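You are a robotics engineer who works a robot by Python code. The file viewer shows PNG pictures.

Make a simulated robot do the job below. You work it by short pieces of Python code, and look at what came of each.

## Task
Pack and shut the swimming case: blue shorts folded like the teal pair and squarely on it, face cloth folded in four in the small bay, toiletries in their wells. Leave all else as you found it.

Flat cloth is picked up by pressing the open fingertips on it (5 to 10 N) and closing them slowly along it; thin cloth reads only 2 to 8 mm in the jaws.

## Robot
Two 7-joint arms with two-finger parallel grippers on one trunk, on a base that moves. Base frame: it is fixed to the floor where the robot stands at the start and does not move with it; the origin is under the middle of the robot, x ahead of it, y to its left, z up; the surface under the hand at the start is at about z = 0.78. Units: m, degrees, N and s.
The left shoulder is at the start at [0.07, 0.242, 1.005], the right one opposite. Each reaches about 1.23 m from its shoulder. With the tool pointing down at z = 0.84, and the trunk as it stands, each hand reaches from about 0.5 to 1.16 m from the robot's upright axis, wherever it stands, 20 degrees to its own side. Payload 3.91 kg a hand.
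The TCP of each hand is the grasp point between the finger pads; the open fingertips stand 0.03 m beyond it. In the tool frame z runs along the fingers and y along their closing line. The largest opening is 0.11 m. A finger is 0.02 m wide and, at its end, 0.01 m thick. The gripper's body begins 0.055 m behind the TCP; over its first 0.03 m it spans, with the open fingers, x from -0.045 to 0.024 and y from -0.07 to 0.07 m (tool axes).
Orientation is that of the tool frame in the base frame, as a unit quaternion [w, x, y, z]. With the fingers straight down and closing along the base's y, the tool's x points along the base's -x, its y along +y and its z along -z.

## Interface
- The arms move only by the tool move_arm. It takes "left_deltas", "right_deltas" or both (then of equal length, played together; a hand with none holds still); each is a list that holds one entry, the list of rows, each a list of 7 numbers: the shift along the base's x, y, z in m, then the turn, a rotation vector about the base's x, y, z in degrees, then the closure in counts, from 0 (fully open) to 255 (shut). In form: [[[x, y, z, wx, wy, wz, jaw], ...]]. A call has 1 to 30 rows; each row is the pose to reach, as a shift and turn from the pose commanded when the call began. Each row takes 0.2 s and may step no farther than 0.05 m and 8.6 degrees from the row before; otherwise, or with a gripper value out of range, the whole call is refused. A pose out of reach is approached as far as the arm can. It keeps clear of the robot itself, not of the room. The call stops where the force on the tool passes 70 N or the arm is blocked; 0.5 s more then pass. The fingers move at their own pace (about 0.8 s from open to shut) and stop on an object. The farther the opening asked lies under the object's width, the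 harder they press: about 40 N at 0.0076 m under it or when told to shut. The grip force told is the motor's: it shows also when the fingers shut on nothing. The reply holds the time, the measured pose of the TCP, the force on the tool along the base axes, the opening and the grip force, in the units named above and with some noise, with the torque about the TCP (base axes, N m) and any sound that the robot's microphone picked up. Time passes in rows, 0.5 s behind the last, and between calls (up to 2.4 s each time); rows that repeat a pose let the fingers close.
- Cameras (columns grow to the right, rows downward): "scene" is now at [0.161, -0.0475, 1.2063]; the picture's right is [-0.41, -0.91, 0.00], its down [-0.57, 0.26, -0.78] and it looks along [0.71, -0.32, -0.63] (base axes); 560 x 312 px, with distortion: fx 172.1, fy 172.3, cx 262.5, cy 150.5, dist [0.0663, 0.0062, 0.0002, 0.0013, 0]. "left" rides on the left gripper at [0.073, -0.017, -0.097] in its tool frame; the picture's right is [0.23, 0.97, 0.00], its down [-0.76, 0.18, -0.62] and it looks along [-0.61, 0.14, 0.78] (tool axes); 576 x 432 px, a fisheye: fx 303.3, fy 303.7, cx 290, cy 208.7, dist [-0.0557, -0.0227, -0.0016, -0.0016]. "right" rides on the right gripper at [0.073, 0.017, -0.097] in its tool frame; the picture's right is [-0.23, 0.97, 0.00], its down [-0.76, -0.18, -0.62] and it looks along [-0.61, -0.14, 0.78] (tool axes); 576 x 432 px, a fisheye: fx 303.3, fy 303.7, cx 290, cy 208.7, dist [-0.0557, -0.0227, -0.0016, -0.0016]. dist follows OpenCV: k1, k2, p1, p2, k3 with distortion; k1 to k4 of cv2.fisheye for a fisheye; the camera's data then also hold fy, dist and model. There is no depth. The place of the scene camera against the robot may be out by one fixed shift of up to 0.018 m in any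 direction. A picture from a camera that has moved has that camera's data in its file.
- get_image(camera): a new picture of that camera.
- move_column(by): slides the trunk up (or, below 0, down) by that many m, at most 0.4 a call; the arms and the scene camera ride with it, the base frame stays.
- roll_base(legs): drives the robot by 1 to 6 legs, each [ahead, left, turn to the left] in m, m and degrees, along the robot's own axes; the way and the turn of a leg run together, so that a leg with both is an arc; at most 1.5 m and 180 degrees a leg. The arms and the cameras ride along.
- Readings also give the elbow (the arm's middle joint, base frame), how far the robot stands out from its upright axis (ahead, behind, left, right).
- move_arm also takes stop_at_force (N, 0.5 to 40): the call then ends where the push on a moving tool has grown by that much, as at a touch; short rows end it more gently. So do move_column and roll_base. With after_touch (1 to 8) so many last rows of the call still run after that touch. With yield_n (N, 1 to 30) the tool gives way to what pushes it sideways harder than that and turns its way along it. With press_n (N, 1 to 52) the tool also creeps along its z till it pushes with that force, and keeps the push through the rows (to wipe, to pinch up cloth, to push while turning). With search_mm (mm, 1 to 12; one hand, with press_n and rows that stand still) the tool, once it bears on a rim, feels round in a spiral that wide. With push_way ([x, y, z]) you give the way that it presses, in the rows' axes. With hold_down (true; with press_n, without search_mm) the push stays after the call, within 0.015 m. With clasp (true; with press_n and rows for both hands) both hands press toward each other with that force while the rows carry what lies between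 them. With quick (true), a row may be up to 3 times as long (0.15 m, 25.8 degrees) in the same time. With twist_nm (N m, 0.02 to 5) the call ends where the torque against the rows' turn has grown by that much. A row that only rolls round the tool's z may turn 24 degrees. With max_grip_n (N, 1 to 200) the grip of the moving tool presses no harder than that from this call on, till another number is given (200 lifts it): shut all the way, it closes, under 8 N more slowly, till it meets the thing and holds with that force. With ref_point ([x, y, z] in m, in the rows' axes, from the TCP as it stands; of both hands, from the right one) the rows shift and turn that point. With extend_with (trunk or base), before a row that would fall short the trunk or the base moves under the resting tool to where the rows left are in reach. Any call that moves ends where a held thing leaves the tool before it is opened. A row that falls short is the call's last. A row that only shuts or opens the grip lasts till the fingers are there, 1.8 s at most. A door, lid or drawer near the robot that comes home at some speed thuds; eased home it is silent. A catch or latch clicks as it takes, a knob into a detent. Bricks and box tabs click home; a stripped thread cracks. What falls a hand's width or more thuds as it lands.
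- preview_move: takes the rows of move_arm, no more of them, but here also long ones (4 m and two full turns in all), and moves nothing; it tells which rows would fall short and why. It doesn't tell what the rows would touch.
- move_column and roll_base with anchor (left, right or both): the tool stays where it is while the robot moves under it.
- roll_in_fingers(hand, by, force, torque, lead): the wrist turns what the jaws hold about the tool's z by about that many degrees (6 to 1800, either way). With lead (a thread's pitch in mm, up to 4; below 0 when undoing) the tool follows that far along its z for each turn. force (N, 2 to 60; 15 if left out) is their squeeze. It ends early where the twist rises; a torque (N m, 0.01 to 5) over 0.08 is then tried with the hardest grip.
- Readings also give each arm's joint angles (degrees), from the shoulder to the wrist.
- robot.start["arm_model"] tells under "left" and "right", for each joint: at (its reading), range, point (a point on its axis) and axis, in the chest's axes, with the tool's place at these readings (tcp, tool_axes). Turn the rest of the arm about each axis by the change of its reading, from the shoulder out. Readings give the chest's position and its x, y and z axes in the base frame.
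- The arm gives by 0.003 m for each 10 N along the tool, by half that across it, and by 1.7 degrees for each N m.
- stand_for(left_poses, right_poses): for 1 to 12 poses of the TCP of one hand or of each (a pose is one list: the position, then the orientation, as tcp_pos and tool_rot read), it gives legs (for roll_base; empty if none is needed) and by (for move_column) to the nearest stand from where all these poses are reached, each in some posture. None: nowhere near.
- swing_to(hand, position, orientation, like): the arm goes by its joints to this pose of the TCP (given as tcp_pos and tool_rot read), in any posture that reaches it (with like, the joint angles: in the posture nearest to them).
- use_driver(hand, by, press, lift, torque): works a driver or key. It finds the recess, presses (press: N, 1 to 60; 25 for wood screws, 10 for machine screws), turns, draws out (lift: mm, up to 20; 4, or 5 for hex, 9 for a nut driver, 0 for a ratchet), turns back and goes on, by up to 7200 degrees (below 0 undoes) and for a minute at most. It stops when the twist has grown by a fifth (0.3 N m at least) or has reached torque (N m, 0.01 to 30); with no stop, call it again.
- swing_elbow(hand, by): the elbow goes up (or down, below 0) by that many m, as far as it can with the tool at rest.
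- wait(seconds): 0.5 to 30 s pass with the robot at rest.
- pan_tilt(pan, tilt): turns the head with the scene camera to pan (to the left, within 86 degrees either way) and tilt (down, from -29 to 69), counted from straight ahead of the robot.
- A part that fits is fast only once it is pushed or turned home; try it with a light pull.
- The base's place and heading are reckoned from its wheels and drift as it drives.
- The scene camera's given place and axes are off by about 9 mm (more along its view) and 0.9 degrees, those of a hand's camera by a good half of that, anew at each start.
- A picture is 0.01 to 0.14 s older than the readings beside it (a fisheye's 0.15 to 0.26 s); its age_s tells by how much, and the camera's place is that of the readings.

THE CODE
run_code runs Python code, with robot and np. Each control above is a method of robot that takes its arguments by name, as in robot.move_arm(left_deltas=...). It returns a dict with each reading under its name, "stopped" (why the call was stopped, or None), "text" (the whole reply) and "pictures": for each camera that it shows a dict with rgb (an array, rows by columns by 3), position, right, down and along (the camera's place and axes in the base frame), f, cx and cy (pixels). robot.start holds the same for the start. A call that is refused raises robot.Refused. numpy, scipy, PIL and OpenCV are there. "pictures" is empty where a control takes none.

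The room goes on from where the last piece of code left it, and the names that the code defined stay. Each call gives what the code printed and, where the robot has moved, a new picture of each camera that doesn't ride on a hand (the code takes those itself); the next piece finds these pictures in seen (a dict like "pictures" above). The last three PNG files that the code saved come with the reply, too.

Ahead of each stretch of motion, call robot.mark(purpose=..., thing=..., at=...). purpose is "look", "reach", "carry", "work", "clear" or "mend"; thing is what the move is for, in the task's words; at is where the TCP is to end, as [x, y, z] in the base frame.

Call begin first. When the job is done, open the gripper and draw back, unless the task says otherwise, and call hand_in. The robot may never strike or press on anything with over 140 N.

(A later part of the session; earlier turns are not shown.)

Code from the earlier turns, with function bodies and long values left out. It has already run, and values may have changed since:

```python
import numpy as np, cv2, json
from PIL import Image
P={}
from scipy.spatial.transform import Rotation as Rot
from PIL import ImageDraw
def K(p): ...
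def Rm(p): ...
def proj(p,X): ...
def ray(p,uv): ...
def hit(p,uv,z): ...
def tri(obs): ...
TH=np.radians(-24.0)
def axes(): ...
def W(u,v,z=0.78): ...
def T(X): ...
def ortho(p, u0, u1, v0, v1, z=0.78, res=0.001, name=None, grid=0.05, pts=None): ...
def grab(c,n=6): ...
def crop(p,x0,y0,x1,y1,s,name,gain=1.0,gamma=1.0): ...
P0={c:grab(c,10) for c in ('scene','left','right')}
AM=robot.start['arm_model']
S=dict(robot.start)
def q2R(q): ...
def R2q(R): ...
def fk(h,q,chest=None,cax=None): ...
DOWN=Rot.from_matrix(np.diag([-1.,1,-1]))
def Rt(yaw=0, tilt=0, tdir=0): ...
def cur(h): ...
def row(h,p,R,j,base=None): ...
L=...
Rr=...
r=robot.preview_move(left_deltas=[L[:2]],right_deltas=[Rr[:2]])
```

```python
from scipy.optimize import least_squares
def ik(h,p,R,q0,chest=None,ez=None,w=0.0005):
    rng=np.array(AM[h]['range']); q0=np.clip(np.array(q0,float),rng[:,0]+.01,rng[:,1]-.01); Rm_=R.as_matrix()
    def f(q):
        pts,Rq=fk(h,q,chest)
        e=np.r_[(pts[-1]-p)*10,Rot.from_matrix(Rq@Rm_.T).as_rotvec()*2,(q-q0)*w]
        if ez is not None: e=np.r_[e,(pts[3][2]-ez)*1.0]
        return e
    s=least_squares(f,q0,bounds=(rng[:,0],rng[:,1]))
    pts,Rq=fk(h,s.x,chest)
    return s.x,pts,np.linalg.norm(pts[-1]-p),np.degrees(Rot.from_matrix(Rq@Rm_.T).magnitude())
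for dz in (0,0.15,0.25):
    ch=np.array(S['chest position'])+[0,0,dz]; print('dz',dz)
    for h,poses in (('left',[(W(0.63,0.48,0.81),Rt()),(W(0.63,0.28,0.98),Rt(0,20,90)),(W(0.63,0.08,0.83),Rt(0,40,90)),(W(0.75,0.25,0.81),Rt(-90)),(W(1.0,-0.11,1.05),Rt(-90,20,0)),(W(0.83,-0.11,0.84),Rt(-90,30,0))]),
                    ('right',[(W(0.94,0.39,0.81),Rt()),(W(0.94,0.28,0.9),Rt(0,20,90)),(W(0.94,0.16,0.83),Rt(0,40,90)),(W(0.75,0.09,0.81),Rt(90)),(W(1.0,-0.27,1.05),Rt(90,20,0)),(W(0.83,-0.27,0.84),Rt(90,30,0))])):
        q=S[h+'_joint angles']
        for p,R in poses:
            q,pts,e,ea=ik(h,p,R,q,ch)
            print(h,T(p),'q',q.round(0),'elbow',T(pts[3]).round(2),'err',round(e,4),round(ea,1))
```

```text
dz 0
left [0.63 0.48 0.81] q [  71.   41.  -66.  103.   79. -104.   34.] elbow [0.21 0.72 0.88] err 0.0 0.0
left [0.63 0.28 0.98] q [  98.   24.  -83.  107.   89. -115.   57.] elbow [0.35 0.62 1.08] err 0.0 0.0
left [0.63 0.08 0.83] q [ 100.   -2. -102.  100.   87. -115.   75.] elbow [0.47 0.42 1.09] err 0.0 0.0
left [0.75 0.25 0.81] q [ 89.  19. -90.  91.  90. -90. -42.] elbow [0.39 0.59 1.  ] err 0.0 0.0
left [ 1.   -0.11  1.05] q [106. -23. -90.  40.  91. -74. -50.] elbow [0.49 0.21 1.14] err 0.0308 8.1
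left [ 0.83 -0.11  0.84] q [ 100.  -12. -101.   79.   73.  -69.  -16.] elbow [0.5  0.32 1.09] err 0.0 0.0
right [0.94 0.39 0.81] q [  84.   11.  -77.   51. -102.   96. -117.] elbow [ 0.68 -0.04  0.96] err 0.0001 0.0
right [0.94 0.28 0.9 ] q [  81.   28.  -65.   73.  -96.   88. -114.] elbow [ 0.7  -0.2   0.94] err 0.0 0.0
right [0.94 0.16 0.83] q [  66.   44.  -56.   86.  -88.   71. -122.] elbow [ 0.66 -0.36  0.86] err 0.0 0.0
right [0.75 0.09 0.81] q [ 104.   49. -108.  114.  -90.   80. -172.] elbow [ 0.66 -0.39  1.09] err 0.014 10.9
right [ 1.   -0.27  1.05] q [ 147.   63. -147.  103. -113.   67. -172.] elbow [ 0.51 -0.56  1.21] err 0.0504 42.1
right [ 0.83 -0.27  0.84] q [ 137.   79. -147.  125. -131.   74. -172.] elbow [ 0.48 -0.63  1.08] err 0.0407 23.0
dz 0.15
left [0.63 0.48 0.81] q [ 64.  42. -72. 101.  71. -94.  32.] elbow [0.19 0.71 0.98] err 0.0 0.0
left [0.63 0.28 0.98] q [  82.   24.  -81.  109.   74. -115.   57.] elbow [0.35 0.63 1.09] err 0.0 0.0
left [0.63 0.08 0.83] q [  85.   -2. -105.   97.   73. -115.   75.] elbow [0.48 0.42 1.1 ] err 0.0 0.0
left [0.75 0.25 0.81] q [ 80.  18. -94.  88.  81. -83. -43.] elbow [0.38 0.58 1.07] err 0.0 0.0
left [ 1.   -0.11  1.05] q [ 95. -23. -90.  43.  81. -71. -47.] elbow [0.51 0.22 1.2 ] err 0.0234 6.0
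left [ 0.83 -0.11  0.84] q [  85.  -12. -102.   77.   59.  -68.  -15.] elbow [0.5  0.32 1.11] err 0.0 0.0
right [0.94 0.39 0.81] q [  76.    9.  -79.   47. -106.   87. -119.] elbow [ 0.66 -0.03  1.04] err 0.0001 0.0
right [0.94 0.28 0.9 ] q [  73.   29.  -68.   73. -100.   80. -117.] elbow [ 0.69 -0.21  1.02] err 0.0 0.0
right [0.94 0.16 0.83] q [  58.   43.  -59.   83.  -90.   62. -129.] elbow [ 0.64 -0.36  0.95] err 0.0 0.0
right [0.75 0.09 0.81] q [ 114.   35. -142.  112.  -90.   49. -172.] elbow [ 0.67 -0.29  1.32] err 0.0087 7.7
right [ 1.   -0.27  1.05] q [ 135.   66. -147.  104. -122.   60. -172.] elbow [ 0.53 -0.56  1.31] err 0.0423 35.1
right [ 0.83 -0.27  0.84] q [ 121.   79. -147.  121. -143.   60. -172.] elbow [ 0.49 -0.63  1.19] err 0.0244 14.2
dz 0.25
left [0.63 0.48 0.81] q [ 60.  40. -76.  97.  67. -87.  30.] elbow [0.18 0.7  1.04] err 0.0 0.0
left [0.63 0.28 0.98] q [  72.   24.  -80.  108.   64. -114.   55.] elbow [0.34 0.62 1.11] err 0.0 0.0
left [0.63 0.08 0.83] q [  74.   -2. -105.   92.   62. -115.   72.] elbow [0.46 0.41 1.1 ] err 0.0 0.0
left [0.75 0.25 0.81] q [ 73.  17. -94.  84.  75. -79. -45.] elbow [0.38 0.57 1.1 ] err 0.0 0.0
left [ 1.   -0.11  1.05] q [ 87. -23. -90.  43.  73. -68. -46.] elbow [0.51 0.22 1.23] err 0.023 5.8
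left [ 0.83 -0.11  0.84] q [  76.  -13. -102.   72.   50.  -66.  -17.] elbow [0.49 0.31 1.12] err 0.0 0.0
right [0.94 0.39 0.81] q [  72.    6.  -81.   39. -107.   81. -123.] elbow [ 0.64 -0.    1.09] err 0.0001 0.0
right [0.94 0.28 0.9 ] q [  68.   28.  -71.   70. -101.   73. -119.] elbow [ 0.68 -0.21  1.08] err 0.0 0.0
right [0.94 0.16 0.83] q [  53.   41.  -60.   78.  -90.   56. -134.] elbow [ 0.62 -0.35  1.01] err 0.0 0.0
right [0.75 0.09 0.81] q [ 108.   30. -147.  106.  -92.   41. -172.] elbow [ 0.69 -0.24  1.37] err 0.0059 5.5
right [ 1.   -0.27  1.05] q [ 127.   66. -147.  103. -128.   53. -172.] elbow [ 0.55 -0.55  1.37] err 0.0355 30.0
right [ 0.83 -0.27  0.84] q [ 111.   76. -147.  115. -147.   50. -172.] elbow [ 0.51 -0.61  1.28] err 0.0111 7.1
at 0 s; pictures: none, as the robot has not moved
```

```python
def ik2(h,p,R,q0,chest,cax,w=0.0003,margin=4):
    rng=np.array(AM[h]['range'])+[margin,-margin]; q0=np.clip(np.array(q0,float),rng[:,0]+.01,rng[:,1]-.01); Rm_=R.as_matrix()
    def f(q):
        pts,Rq=fk(h,q,chest,cax)
        return np.r_[(pts[-1]-p)*10,Rot.from_matrix(Rq@Rm_.T).as_rotvec()*2,(q-q0)*w]
    s=least_squares(f,q0,bounds=(rng[:,0],rng[:,1]),max_nfev=60)
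    pts,Rq=fk(h,s.x,chest,cax)
    return s.x,pts,np.linalg.norm(pts[-1]-p),np.degrees(Rot.from_matrix(Rq@Rm_.T).magnitude())
KP={'left':[(W(0.63,0.48,0.81),Rt()),(W(0.63,0.28,0.98),Rt(0,20,90)),(W(0.63,0.08,0.83),Rt(0,40,90)),(W(0.75,0.25,0.81),Rt(-90)),(W(1.03,-0.11,1.05),Rt(-90,20,0)),(W(0.83,-0.11,0.84),Rt(-90,30,0)),(W(0.57,-0.09,0.81),Rt(0)),(W(0.57,-0.28,0.83),Rt(0,30,90)),(W(0.565,0.175,0.82),Rt(0)),(W(0.85,-0.42,0.85),Rt(-90))],
'right':[(W(0.94,0.39,0.81),Rt()),(W(0.94,0.16,0.83),Rt(0,40,90)),(W(0.75,0.09,0.81),Rt(-90)),(W(1.03,-0.27,1.05),Rt(-90,20,0)),(W(0.83,-0.27,0.84),Rt(-90,30,0)),(W(0.74,-0.09,0.81),Rt(0)),(W(0.74,-0.28,0.83),Rt(0,30,90)),(W(0.98,-0.43,0.83),Rt(0)),(W(0.565,-0.36,0.84),Rt(0)),(W(0.565,0.175,0.82),Rt(0)),(W(0.55,0.085,0.84),Rt(0)),(W(0.85,-0.48,0.85),Rt(-90))]}
def test(du,dv,hd,dz,verbose=False):
    Rz=Rot.from_euler('z',hd,degrees=True); ch=Rz.apply(np.array(S['chest position']))+W(du,dv,dz); cax=Rz.apply(np.array(S['chest axes']))
    bad=[]
    for h in KP:
        q=S[h+'_joint angles']
        for i,(p,R) in enumerate(KP[h]):
            q,pts,e,ea=ik2(h,p,R,q,ch,cax)
            if verbose: print(h,T(p),'q',q.round(0),'elbow',T(pts[3]).round(2),'err',round(e,4),round(ea,1))
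            if e>0.001 or ea>0.5: bad.append((h[0],i,round(e,3),round(ea)))
    return bad
for st in [(0,0,-12,0.2),(0.05,0,-12,0.2),(0.08,0,-15,0.2),(0.1,0,-24,0.2),(0.1,0.03,-24,0.2),(0.06,0,-18,0.2)]:
    print(st,test(*st))
test(0.08,0,-18,0.2,True)
```

```text
(0, 0, -12, 0.2) [('l', 7, np.float64(0.011), 4), ('l', 9, np.float64(0.082), 20), ('r', 0, np.float64(0.002), 0)]
(0.05, 0, -12, 0.2) [('l', 7, np.float64(0.01), 4), ('l', 9, np.float64(0.069), 17)]
(0.08, 0, -15, 0.2) [('l', 9, np.float64(0.045), 12)]
(0.1, 0, -24, 0.2) [('r', 0, np.float64(0.009), 2)]
(0.1, 0.03, -24, 0.2) [('l', 9, np.float64(0.011), 3)]
(0.06, 0, -18, 0.2) [('l', 9, np.float64(0.034), 9)]
left [0.63 0.48 0.81] q [ 54.  73. -73. 119.  72. -79.  40.] elbow [0.23 0.77 1.1 ] err 0.0 0.0
left [0.63 0.28 0.98] q [  80.   51.  -85.  130.   77. -111.   71.] elbow [0.45 0.68 1.15] err 0.0 0.0
left [0.63 0.08 0.83] q [  85.   17. -112.  114.   79. -111.   95.] elbow [0.63 0.43 1.15] err 0.0 0.0
left [0.75 0.25 0.81] q [  85.   45. -107.  110.   79.  -72.  -29.] elbow [0.49 0.65 1.16] err 0.0 0.0
left [ 1.03 -0.11  1.05] q [ 96.   2. -98.  66.  81. -75. -30.] elbow [0.66 0.29 1.26] err 0.0 0.0
left [ 0.83 -0.11  0.84] q [  84.   10. -106.   99.   51.  -74.    3.] elbow [0.65 0.36 1.14] err 0.0 0.0
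left [ 0.57 -0.09  0.81] q [ 66.  16. -93. 119.  65. -93.  97.] elbow [0.59 0.41 0.99] err 0.0 0.0
left [ 0.57 -0.28  0.83] q [  76.  -16. -102.   89.   83. -111.  102.] elbow [0.63 0.11 1.08] err 0.0 0.0
left [0.565 0.175 0.82 ] q [  75.   47. -100.  133.   68.  -82.   82.] elbow [0.46 0.66 1.1 ] err 0.0 0.0
left [ 0.85 -0.42  0.85] q [ 75. -19. -90.  57.  75. -79. -19.] elbow [0.63 0.09 1.08] err 0.0298 7.9
right [0.94 0.39 0.81] q [  74.  -15.  -85.   38. -107.   83. -122.] elbow [ 0.65 -0.01  1.07] err 0.0 0.0
right [0.94 0.16 0.83] q [  58.   22.  -65.   80.  -97.   63. -129.] elbow [ 0.64 -0.36  0.95] err 0.0 0.0
right [0.75 0.09 0.81] q [  50.   23.  -64.  105. -124.  105.  -15.] elbow [ 0.59 -0.37  0.89] err 0.0 0.0
right [ 1.03 -0.27  1.05] q [  66.   45.  -51.   90. -121.   95.  -51.] elbow [ 0.59 -0.56  1.07] err 0.0 0.0
right [ 0.83 -0.27  0.84] q [  41.   61.  -55.  119. -139.   76.  -31.] elbow [ 0.43 -0.67  1.  ] err 0.0 0.0
right [ 0.74 -0.09  0.81] q [  55.   45.  -71.  116. -115.   94. -108.] elbow [ 0.55 -0.55  0.98] err 0.0 0.0
right [ 0.74 -0.28  0.83] q [  43.   71.  -59.  115.  -87.   62. -139.] elbow [ 0.38 -0.72  1.07] err 0.0 0.0
right [ 0.98 -0.43  0.83] q [  63.   55.  -68.   79. -105.   86. -153.] elbow [ 0.52 -0.63  1.06] err 0.0 0.0
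right [ 0.565 -0.36   0.84 ] q [  52.   86.  -76.  138. -111.   76. -120.] elbow [ 0.3  -0.76  1.16] err 0.0 0.0
right [0.565 0.175 0.82 ] q [  59.   18.  -84.  118. -118.  101.  -78.] elbow [ 0.64 -0.31  0.94] err 0.0 0.0
right [0.55  0.085 0.84 ] q [  59.   27.  -82.  128. -117.  101.  -78.] elbow [ 0.62 -0.4   0.95] err 0.0 0.0
right [ 0.85 -0.48  0.85] q [  58.   71.  -68.   98. -101.   83.  -58.] elbow [ 0.41 -0.71  1.11] err 0.0 0.0
at 0 s; pictures: none, as the robot has not moved
```

```python
def upd(r,show=True):
    global S
    for k,v in r.items():
        if k not in('pictures',): S[k]=v
    if show:
        out=['t=%s stopped=%s'%(r.get('time_s'),r.get('stopped'))]
        for h in('left','right'):
            out.append('%s T=%s F=%s w=%s g=%s elbow=%s q=%s'%(h,T(np.array(S[h+'_tcp_pos'])),S[h+'_wrist_force'],S[h+'_gripper_width'],S[h+'_grip_force'],T(np.array(S[h+'_elbow'])).round(2),S[h+'_joint angles']))
        known=('time_s','left_','right_','trunk travel','robot x','stands out','chest','head pan')
        out+= [l for l in r['text'].split('\n') if not l.startswith(known)]
        print('\n'.join(out))
    return r
robot.mark(purpose='reach',thing='blue shorts',at=[float(x) for x in S['left_tcp_pos']])
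r=upd(robot.move_column(by=0.23,anchor='both'))
r=upd(robot.roll_base(legs=[[0.075,-0.02,-16]],anchor='both'))
r=upd(robot.pan_tilt(pan=-6,tilt=48),False)
print(r['text'])
```

```text
t=4.0 stopped=None
left T=[0.6179 0.4188 0.9504] F=[0.2, -0.8, 0.8] w=0.1102 g=0.0 elbow=[0.21 0.7  1.06] q=[64.8, 39.0, -67.2, 108.1, 72.9, -101.5, 63.4]
right T=[ 0.6833 -0.1531  1.0333] F=[0.2, 0.4, 0.6] w=0.1102 g=0.1 elbow=[ 0.49 -0.62  1.2 ] q=[66.4, 79.4, -64.9, 129.4, -92.4, 93.9, -131.0]
t=7.0 stopped=None
left T=[0.6189 0.4198 0.9514] F=[0.0, -0.4, 0.1] w=0.1102 g=0.0 elbow=[0.25 0.76 1.11] q=[55.1, 67.4, -61.0, 126.9, 77.3, -94.5, 71.6]
right T=[ 0.6828 -0.1532  1.0349] F=[0.0, 0.2, -0.7] w=0.1102 g=0.1 elbow=[ 0.53 -0.63  1.14] q=[69.0, 58.4, -66.9, 131.1, -95.3, 100.9, -126.1]
time_s: 8.2
left_tcp_pos: [0.7362, 0.1319, 0.9513]
left_tool_rot: [-0.001, 0.002, 1.0, 0.0]
left_wrist_force: [0.0, -0.7, 0.3]
left_moment: [0.0, 0.0, 0.01]
left_gripper_width: 0.1102
left_grip_force: 0.1
left_joint angles: [55.1, 67.4, -61.0, 126.9, 77.3, -94.5, 71.6]
left_elbow: [0.5362, 0.5967, 1.1168]
right_tcp_pos: [0.5617, -0.4176, 1.0347]
right_tool_rot: [-0.002, 0.0, 1.0, -0.001]
right_wrist_force: [-0.1, -0.1, 0.0]
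right_moment: [-0.01, 0.03, -0.03]
right_gripper_width: 0.1102
right_grip_force: 0.2
right_joint angles: [69.0, 58.5, -66.9, 131.1, -95.3, 100.9, -126.1]
right_elbow: [0.2354, -0.7911, 1.1381]
trunk travel left (down, up): [-0.682, 0.258]
robot x, y, heading: [0.0703, -0.0305, -16.0]
stands out: [0.653, 0.27, 0.821, 0.772]
chest position: [0.08, -0.032, 1.2355]
chest axes: [[0.9612, -0.2758, -0.0075], [0.2758, 0.9612, -0.0005], [0.0074, -0.0016, 1.0]]
head pan, tilt: [-6.1, 48.0]
at 8 s; pictures: scene
```

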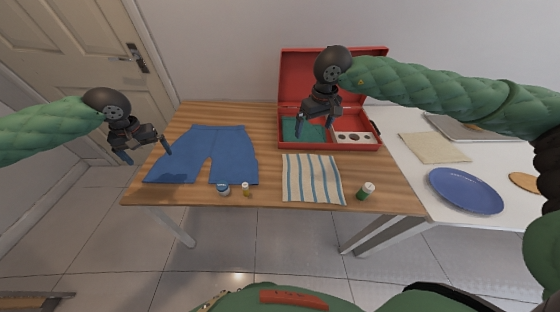

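```python
P1={c:grab(c,8) for c in ('scene','left','right')}
ortho(P1['scene'],0.45,1.25,-0.65,0.65,name='o1.png')
ortho(P1['right'],0.45,1.25,-0.65,0.65,name='o2.png')
ortho(P1['left'],0.48,1.05,0.0,0.62,res=0.0006,name='o3.png')
```

```text
at 8 s; pictures: o1.png, o2.png, o3.png
```

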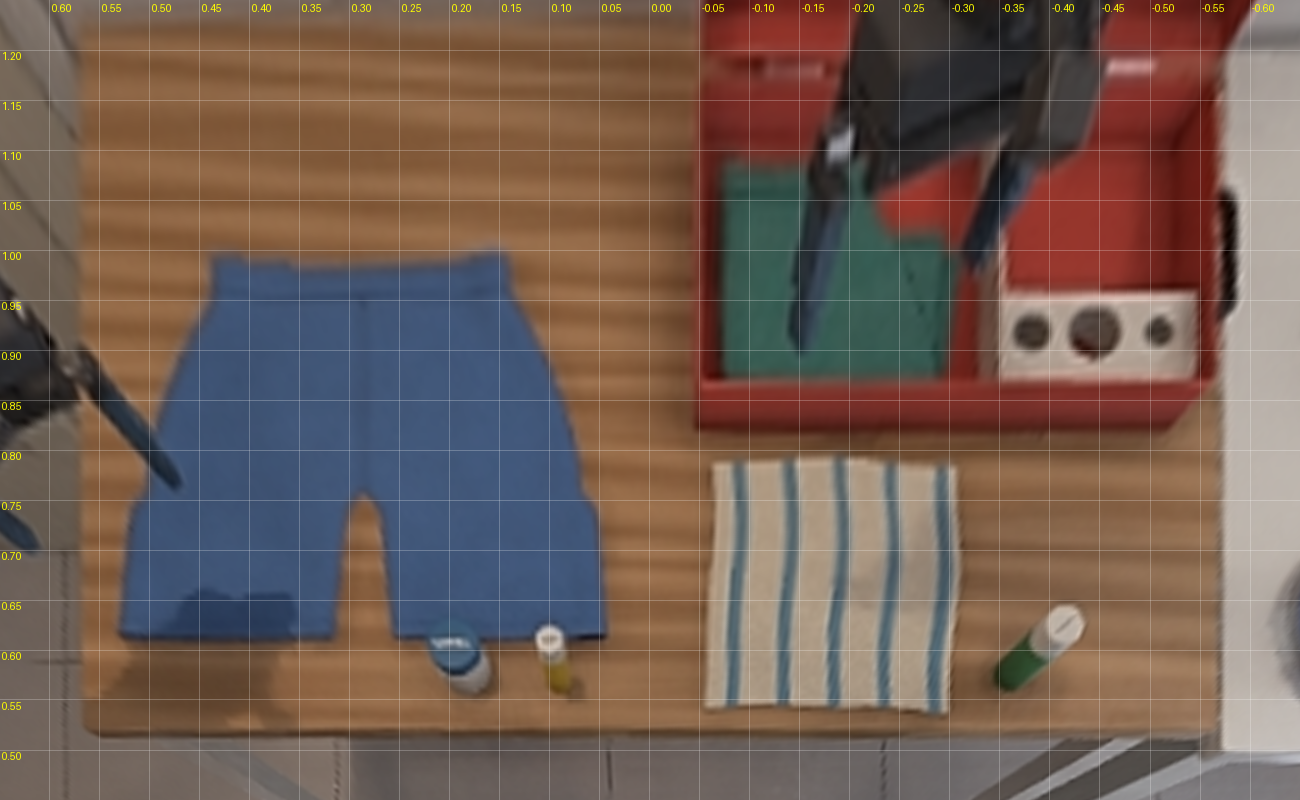

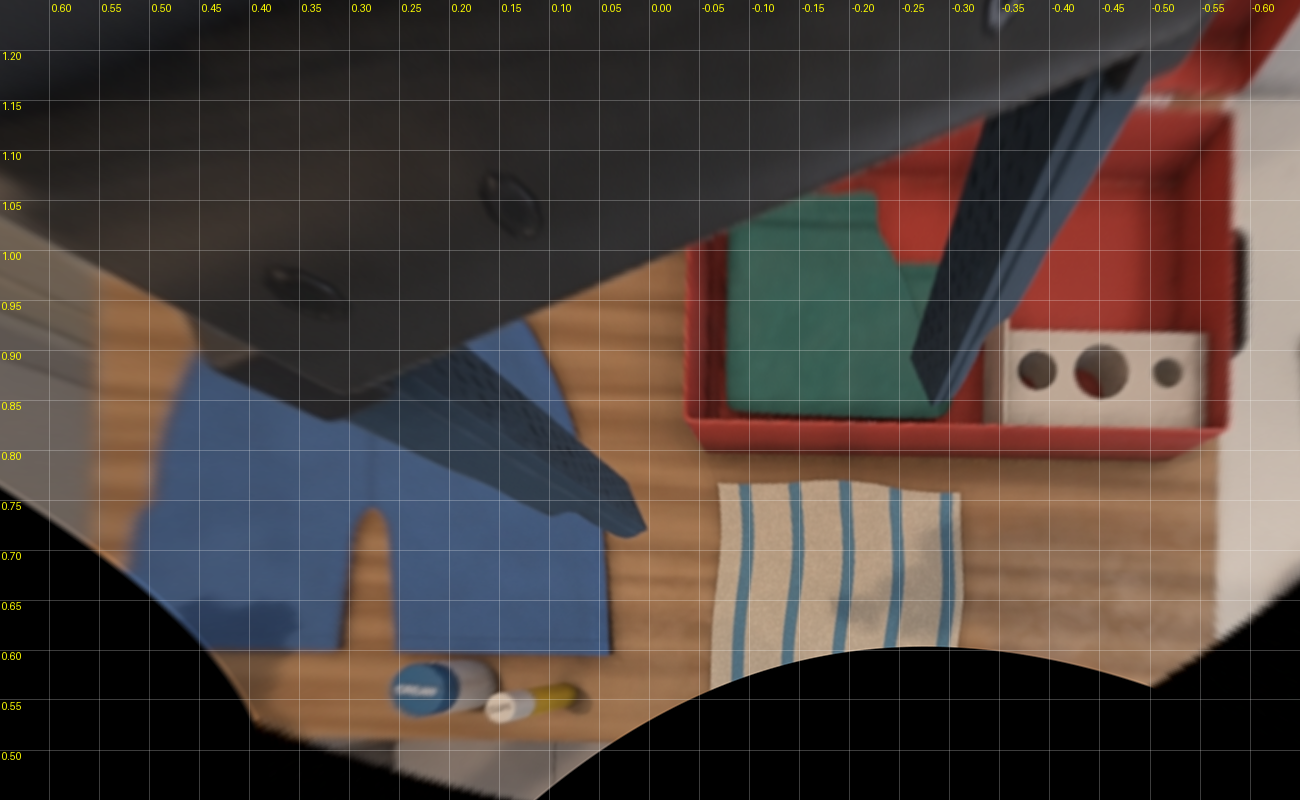

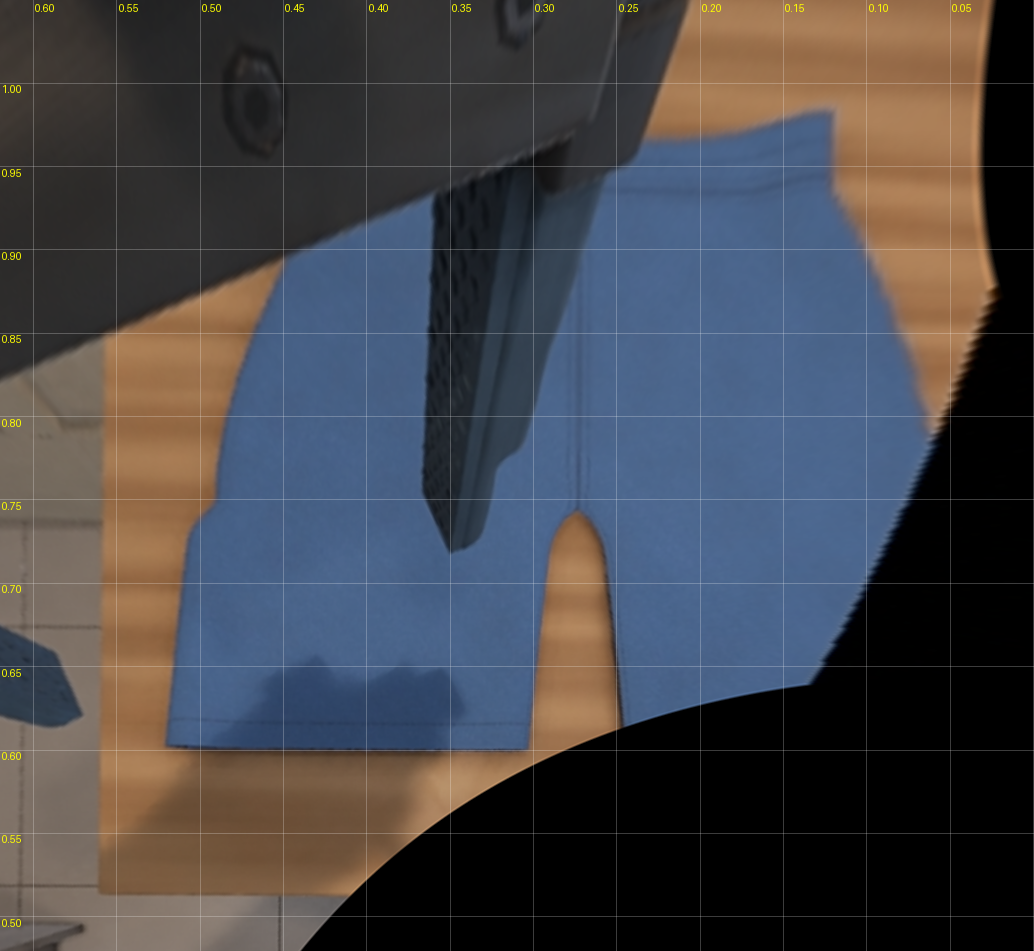

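```python
def fingerpts(h,St=None):
    St=S if St is None else St
    p=np.array(St[h+'_tcp_pos']);R=q2R(St[h+'_tool_rot']);w=St[h+'_gripper_width']/2
    L=[[x,s*y,0.03] for s in(-1,1) for x,y in((0.01,w),(-0.01,w),(0.01,w+0.01))]
    return p+R.apply(L)
def over(p,X,s=2,name=None,box=None,gain=1.0):
    a=np.clip(p['rgb'].astype(float)*gain,0,255).astype(np.uint8)
    x0,y0,x1,y1=box or (0,0,a.shape[1],a.shape[0])
    I=Image.fromarray(a[y0:y1,x0:x1]).resize(((x1-x0)*s,(y1-y0)*s),Image.BICUBIC);D=ImageDraw.Draw(I)
    if X is not None:
        for u,v in proj(p,X):
            u=(u-x0+.5)*s;v=(v-y0+.5)*s;D.ellipse([u-3,v-3,u+3,v+3],outline=(255,0,255))
    if name: I.save(name)
    return I
over(P1['left'],fingerpts('left'),4,'a.png',(120,0,460,240),1.5)
over(P1['right'],fingerpts('right'),4,'b.png',(130,0,500,240),1.5)
over(P1['scene'],np.r_[fingerpts('right'),fingerpts('left')],5,'c.png',(100,90,400,220),1.5)
print(proj(P1['left'],fingerpts('left')),proj(P1['right'],fingerpts('right')))
```

```text
[[183.5217 127.8326]
 [181.4361 163.1206]
 [164.7367 125.1783]
 [398.7465 172.8113]
 [384.2044 202.5079]
 [414.2178 177.0796]] [[184.5491 174.0972]
 [199.0473 203.8843]
 [168.8238 178.331 ]
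 [400.9483 129.748 ]
 [402.6052 164.8893]
 [419.5762 127.1509]]
at 8 s; pictures: a.png, b.png, c.png
```

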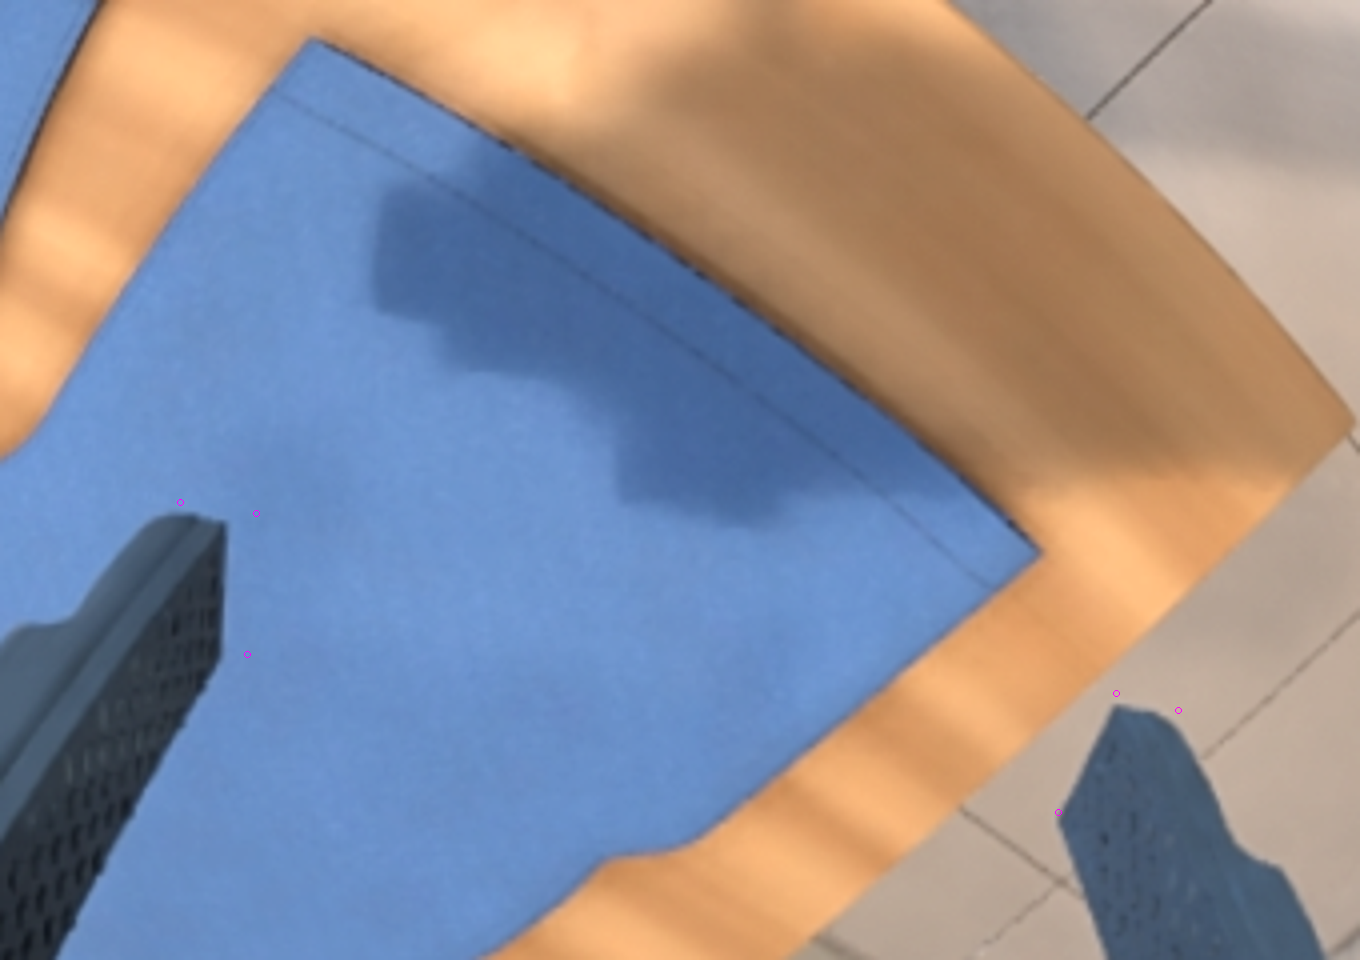

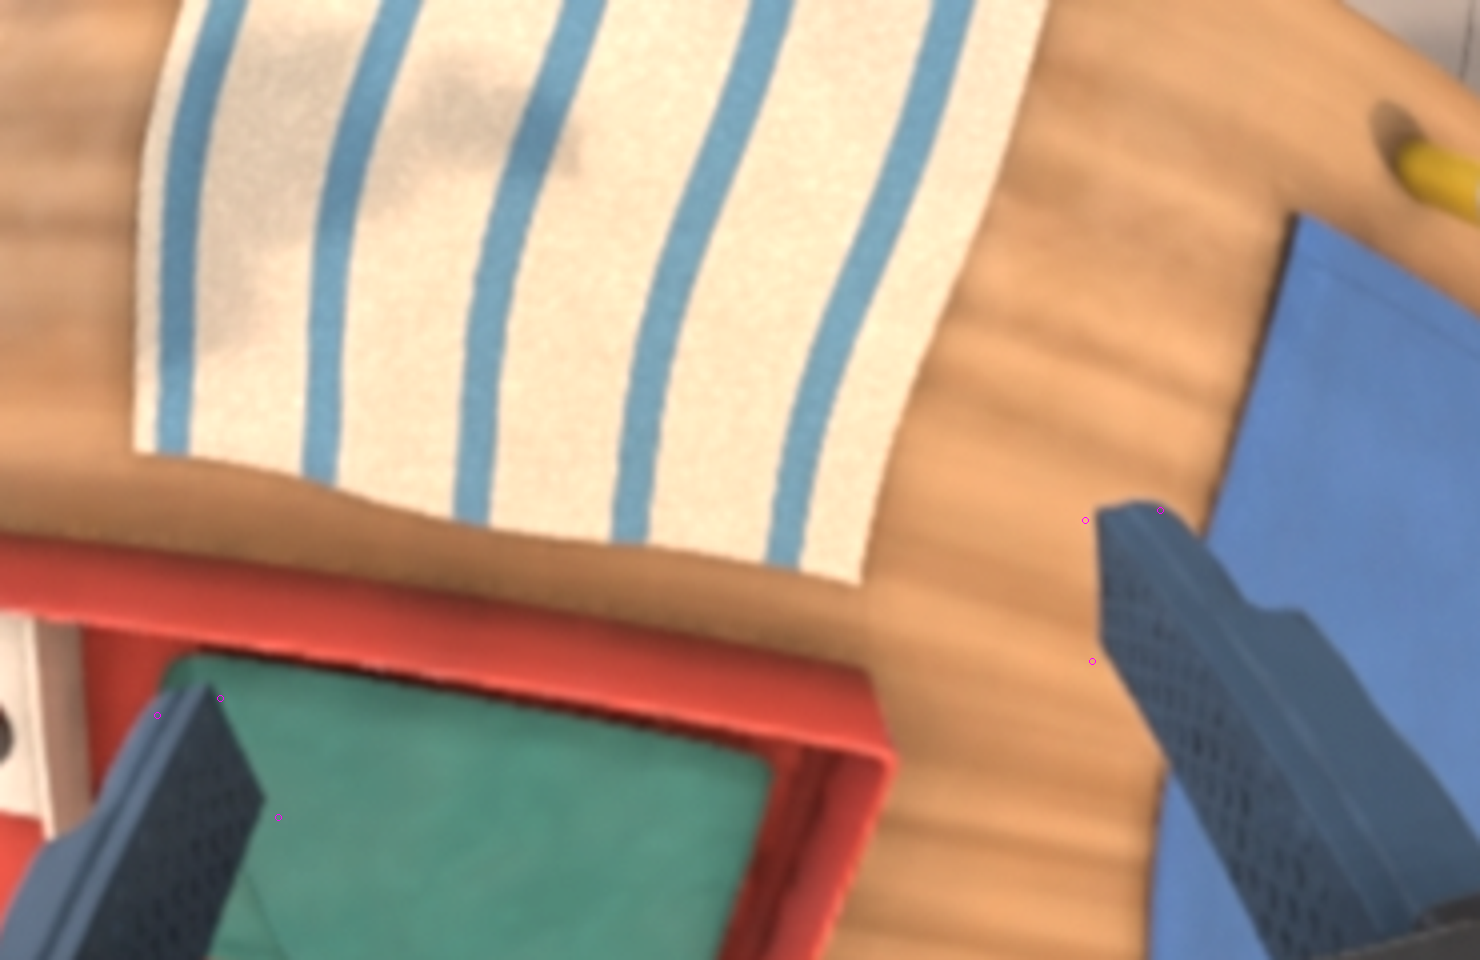

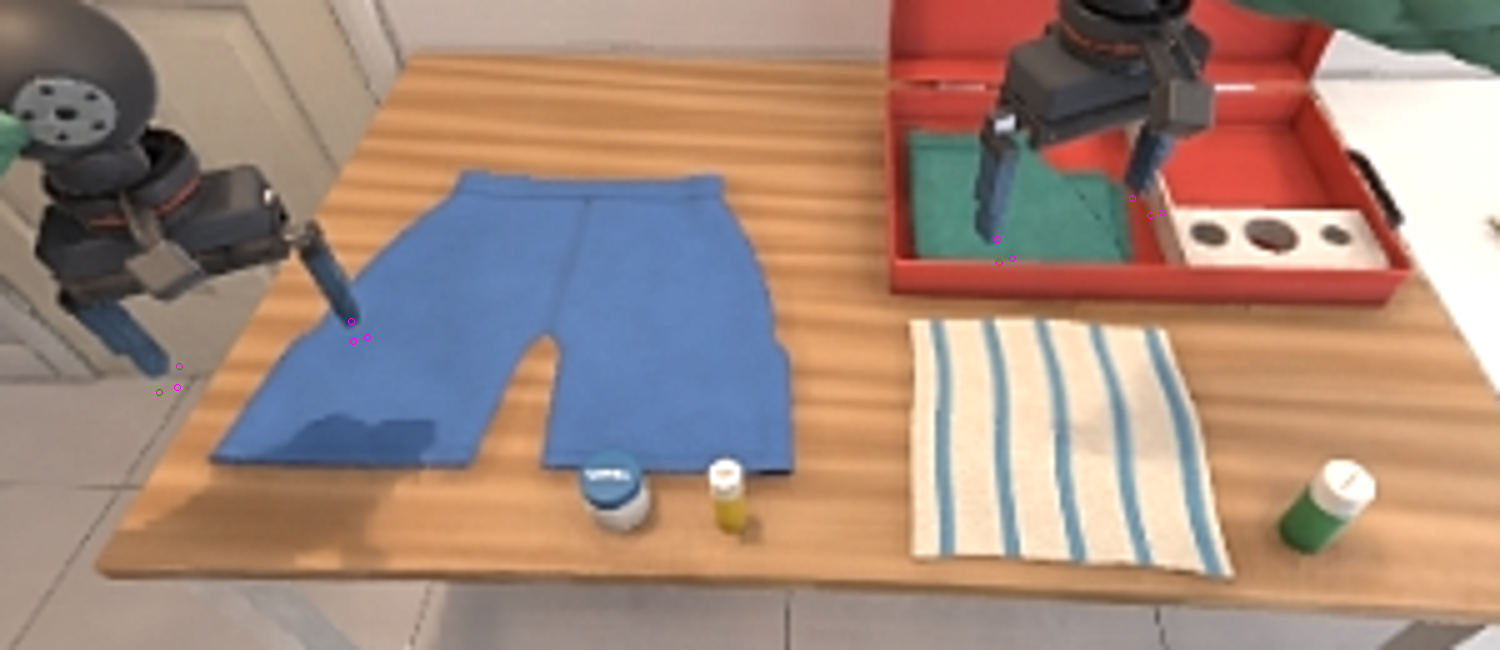

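```python
from scipy.spatial.transform import Slerp
from scipy.interpolate import PchipInterpolator
JAW={'left':0,'right':0}
def jw(gap): return int(round(np.clip(255*(1-gap/0.11),0,255)))
def plan(paths,step=0.04,ang=7.0,ease=True,nmin=2,n=None):
    # paths: {hand:[(pos,Rot,jaw),...]} waypoints after the present pose, equal count per hand
    H=list(paths); m=len(paths[H[0]])
    full={h:[(*cur(h),JAW[h])]+list(paths[h]) for h in H}
    seg=[max(max(np.linalg.norm(full[h][i+1][0]-full[h][i][0])/step,np.degrees((full[h][i+1][1]*full[h][i][1].inv()).magnitude())/ang,0.2) for h in H) for i in range(m)]
    s=np.r_[0,np.cumsum(seg)]
    N=n or max(nmin,int(np.ceil(s[-1]*(1.2 if ease else 1))))
    while True:
        t=np.arange(1,N+1)/N
        if ease: t=0.6*t+0.4*(3*t*t-2*t**3)
        ts=np.clip(t*s[-1],0,s[-1]); rows={}; ok=True
        for h in H:
            Pp=PchipInterpolator(s,np.array([w[0] for w in full[h]]))(ts)
            Rr=Slerp(s,Rot.concatenate([w[1] for w in full[h]]))(ts)
            J=np.interp(ts,s,[w[2] for w in full[h]])
            Jo=[];last=JAW[h];Jend=full[h][-1][2]
            for k,j in enumerate(J):
                j=int(round(j))
                if k==N-1: last=Jend
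                elif abs(j-last)>=9 and (abs(j-Jend)>=9 or j==Jend): last=j
                Jo.append(last)
            rows[h]=[row(h,Pp[k],Rr[k],Jo[k]) for k in range(N)]
            pp=np.r_[[full[h][0][0]],Pp]; RR=Rot.concatenate([full[h][0][1],Rr])
            if np.linalg.norm(np.diff(pp,axis=0),axis=1).max()>0.049 or np.degrees((RR[1:]*RR[:-1].inv()).magnitude()).max()>8.4: ok=False
        if ok: return rows
        N+=1
def send(rows,show=True,**kw):
    r=robot.move_arm(**{h+'_deltas':[rows[h]] for h in rows},**kw)
    for h in rows: JAW[h]=int(rows[h][-1][6])
    return upd(r,show)
def prev(rows): return robot.preview_move(**{h+'_deltas':[rows[h]] for h in rows})['text']
def go(paths,step=0.04,ang=7.0,ease=True,nmin=2,n=None,show=True,check=True,**kw):
    rows=plan(paths,step,ang,ease,nmin,n)
    N=len(next(iter(rows.values())))
    assert N<=30,N
    if check:
        t=prev(rows)
        if 'every row is in reach' not in t: print('PREVIEW:',t); raise RuntimeError('not in reach')
    return send(rows,show,**kw)
def mark(purpose,thing,p): robot.mark(purpose=purpose,thing=thing,at=[round(float(x),4) for x in p])
LOG=[]
def snap(cs=('left','right'),n=4):
    d={c:grab(c,n) for c in cs}; d['S']=dict(S); LOG.append(d); return d
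LOG.append(dict(P1,S=dict(S)))
mark('reach','blue shorts',W(0.93,0.39,0.87))
go({'left':[(W(0.625,0.455,0.91),Rt(10),jw(0.085))],'right':[(W(0.79,0.05,0.99),Rt(12),jw(0.085))]})
D=snap()
over(D['right'],None,2,'a.png',gain=1.3); over(D['left'],None,2,'b.png',gain=1.2)
ortho(D['right'],0.55,1.15,-0.45,0.55,res=0.0008,name='c.png')
```

```text
t=11.5 stopped=None
left T=[0.6248 0.454  0.9133] F=[-0.9, 1.0, -1.0] w=0.085 g=0.0 elbow=[0.23 0.77 1.12] q=[52.6, 69.5, -62.5, 124.0, 74.8, -90.2, 53.7]
right T=[0.7896 0.0496 0.9906] F=[1.2, 0.6, -0.2] w=0.0851 g=0.1 elbow=[ 0.66 -0.43  1.09] q=[70.9, 33.3, -72.1, 109.6, -103.5, 101.8, -111.6]
left joints allow a turn about the tool's z of: [220.0, -120.0]
right joints allow a turn about the tool's z of: [290.0, -60.0]
at 11 s; pictures: scene, a.png, b.png, c.png
```

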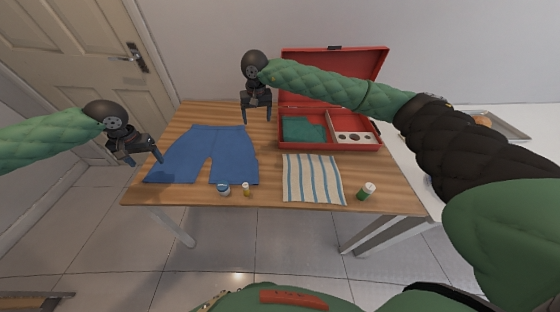

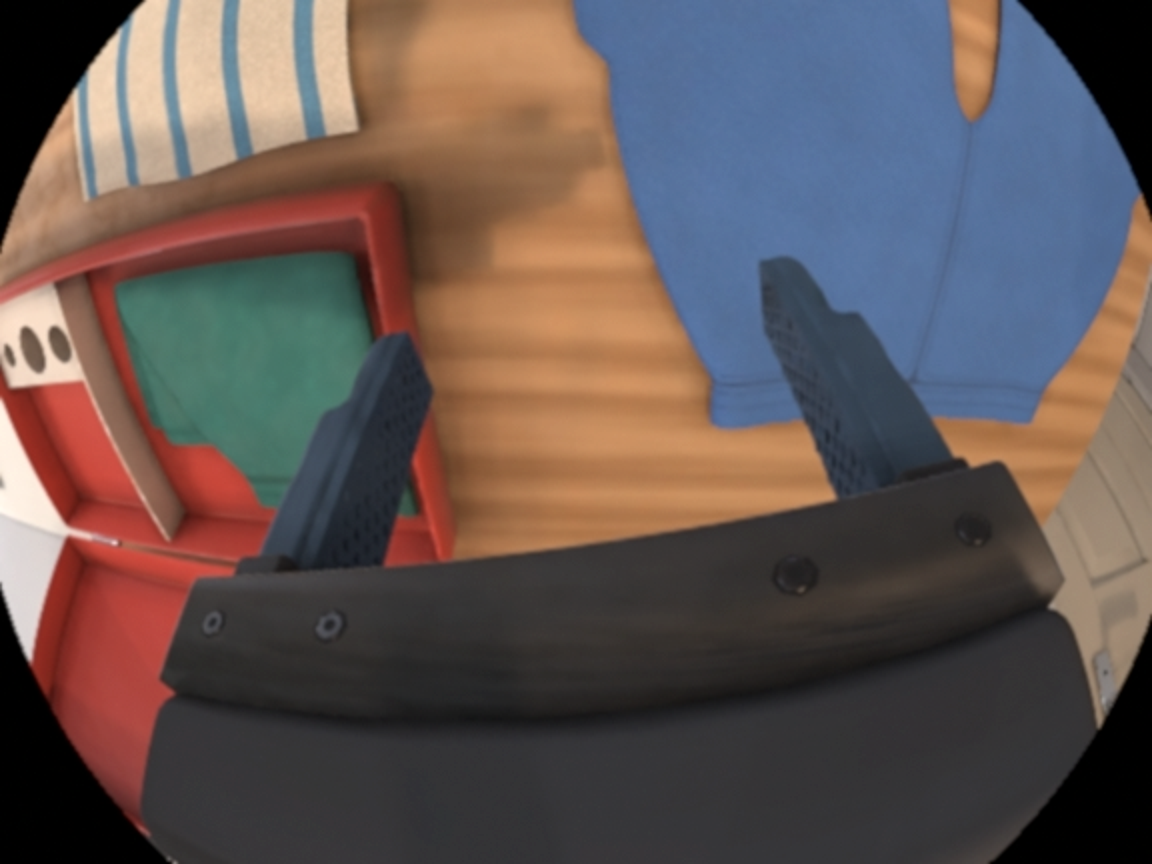

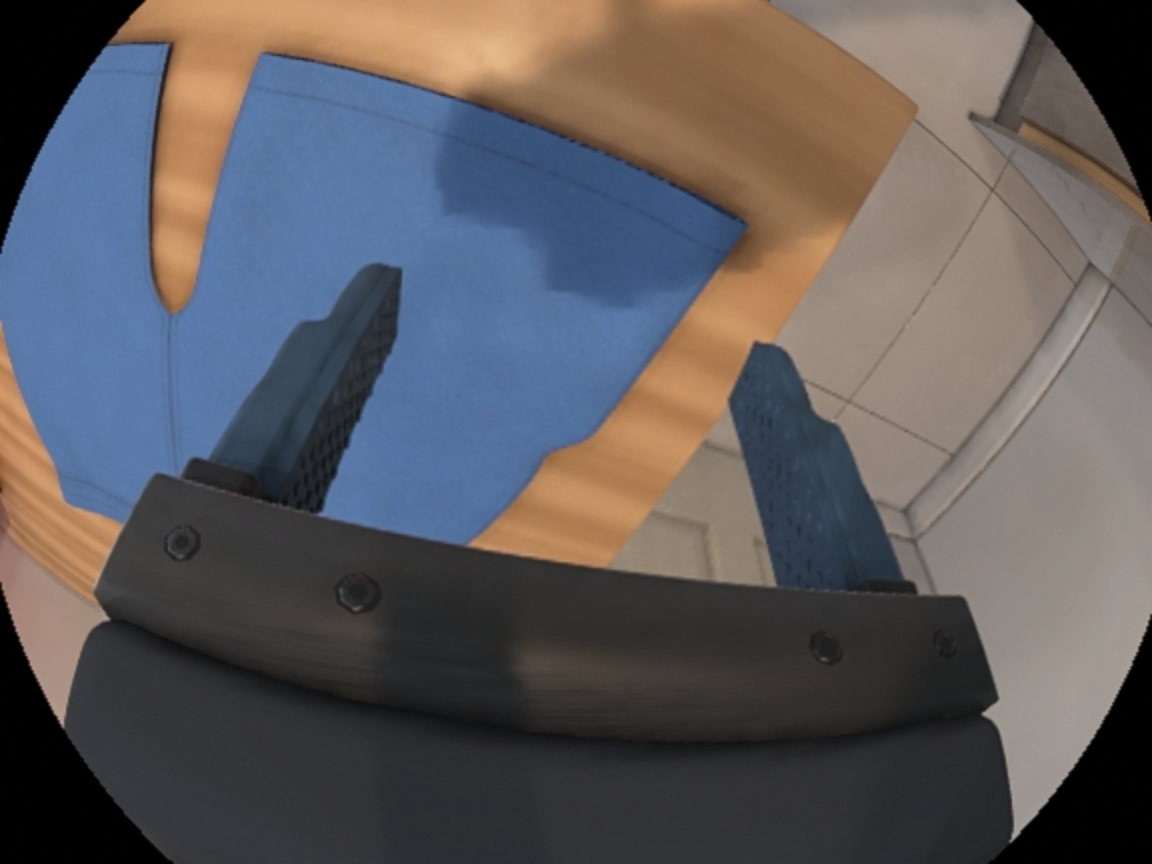

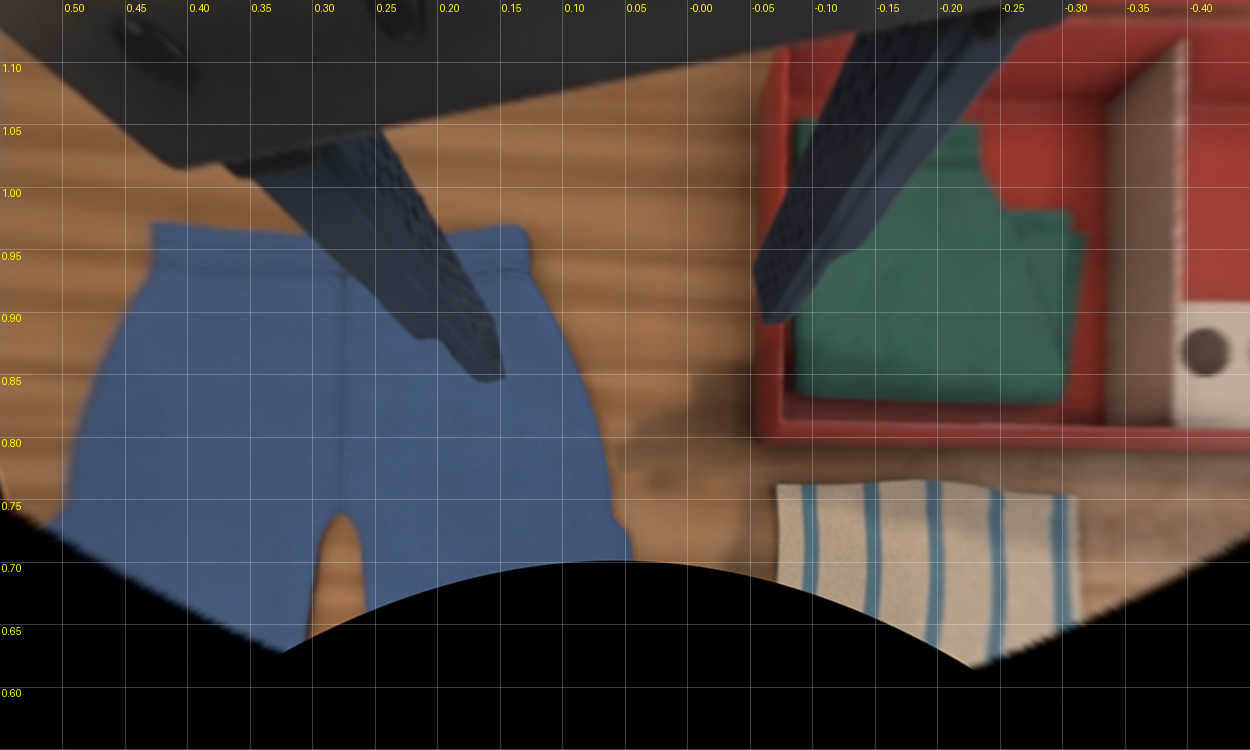

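```python
D['scene']=grab('scene',8)
over(D['right'],None,7,'a.png',(40,110,230,275),2.0)
over(D['left'],None,5,'b.png',(50,0,390,170),1.5)
over(D['scene'],None,9,'c.png',(265,38,400,160),1.5)
```

```text
at 11 s; pictures: a.png, b.png, c.png
```

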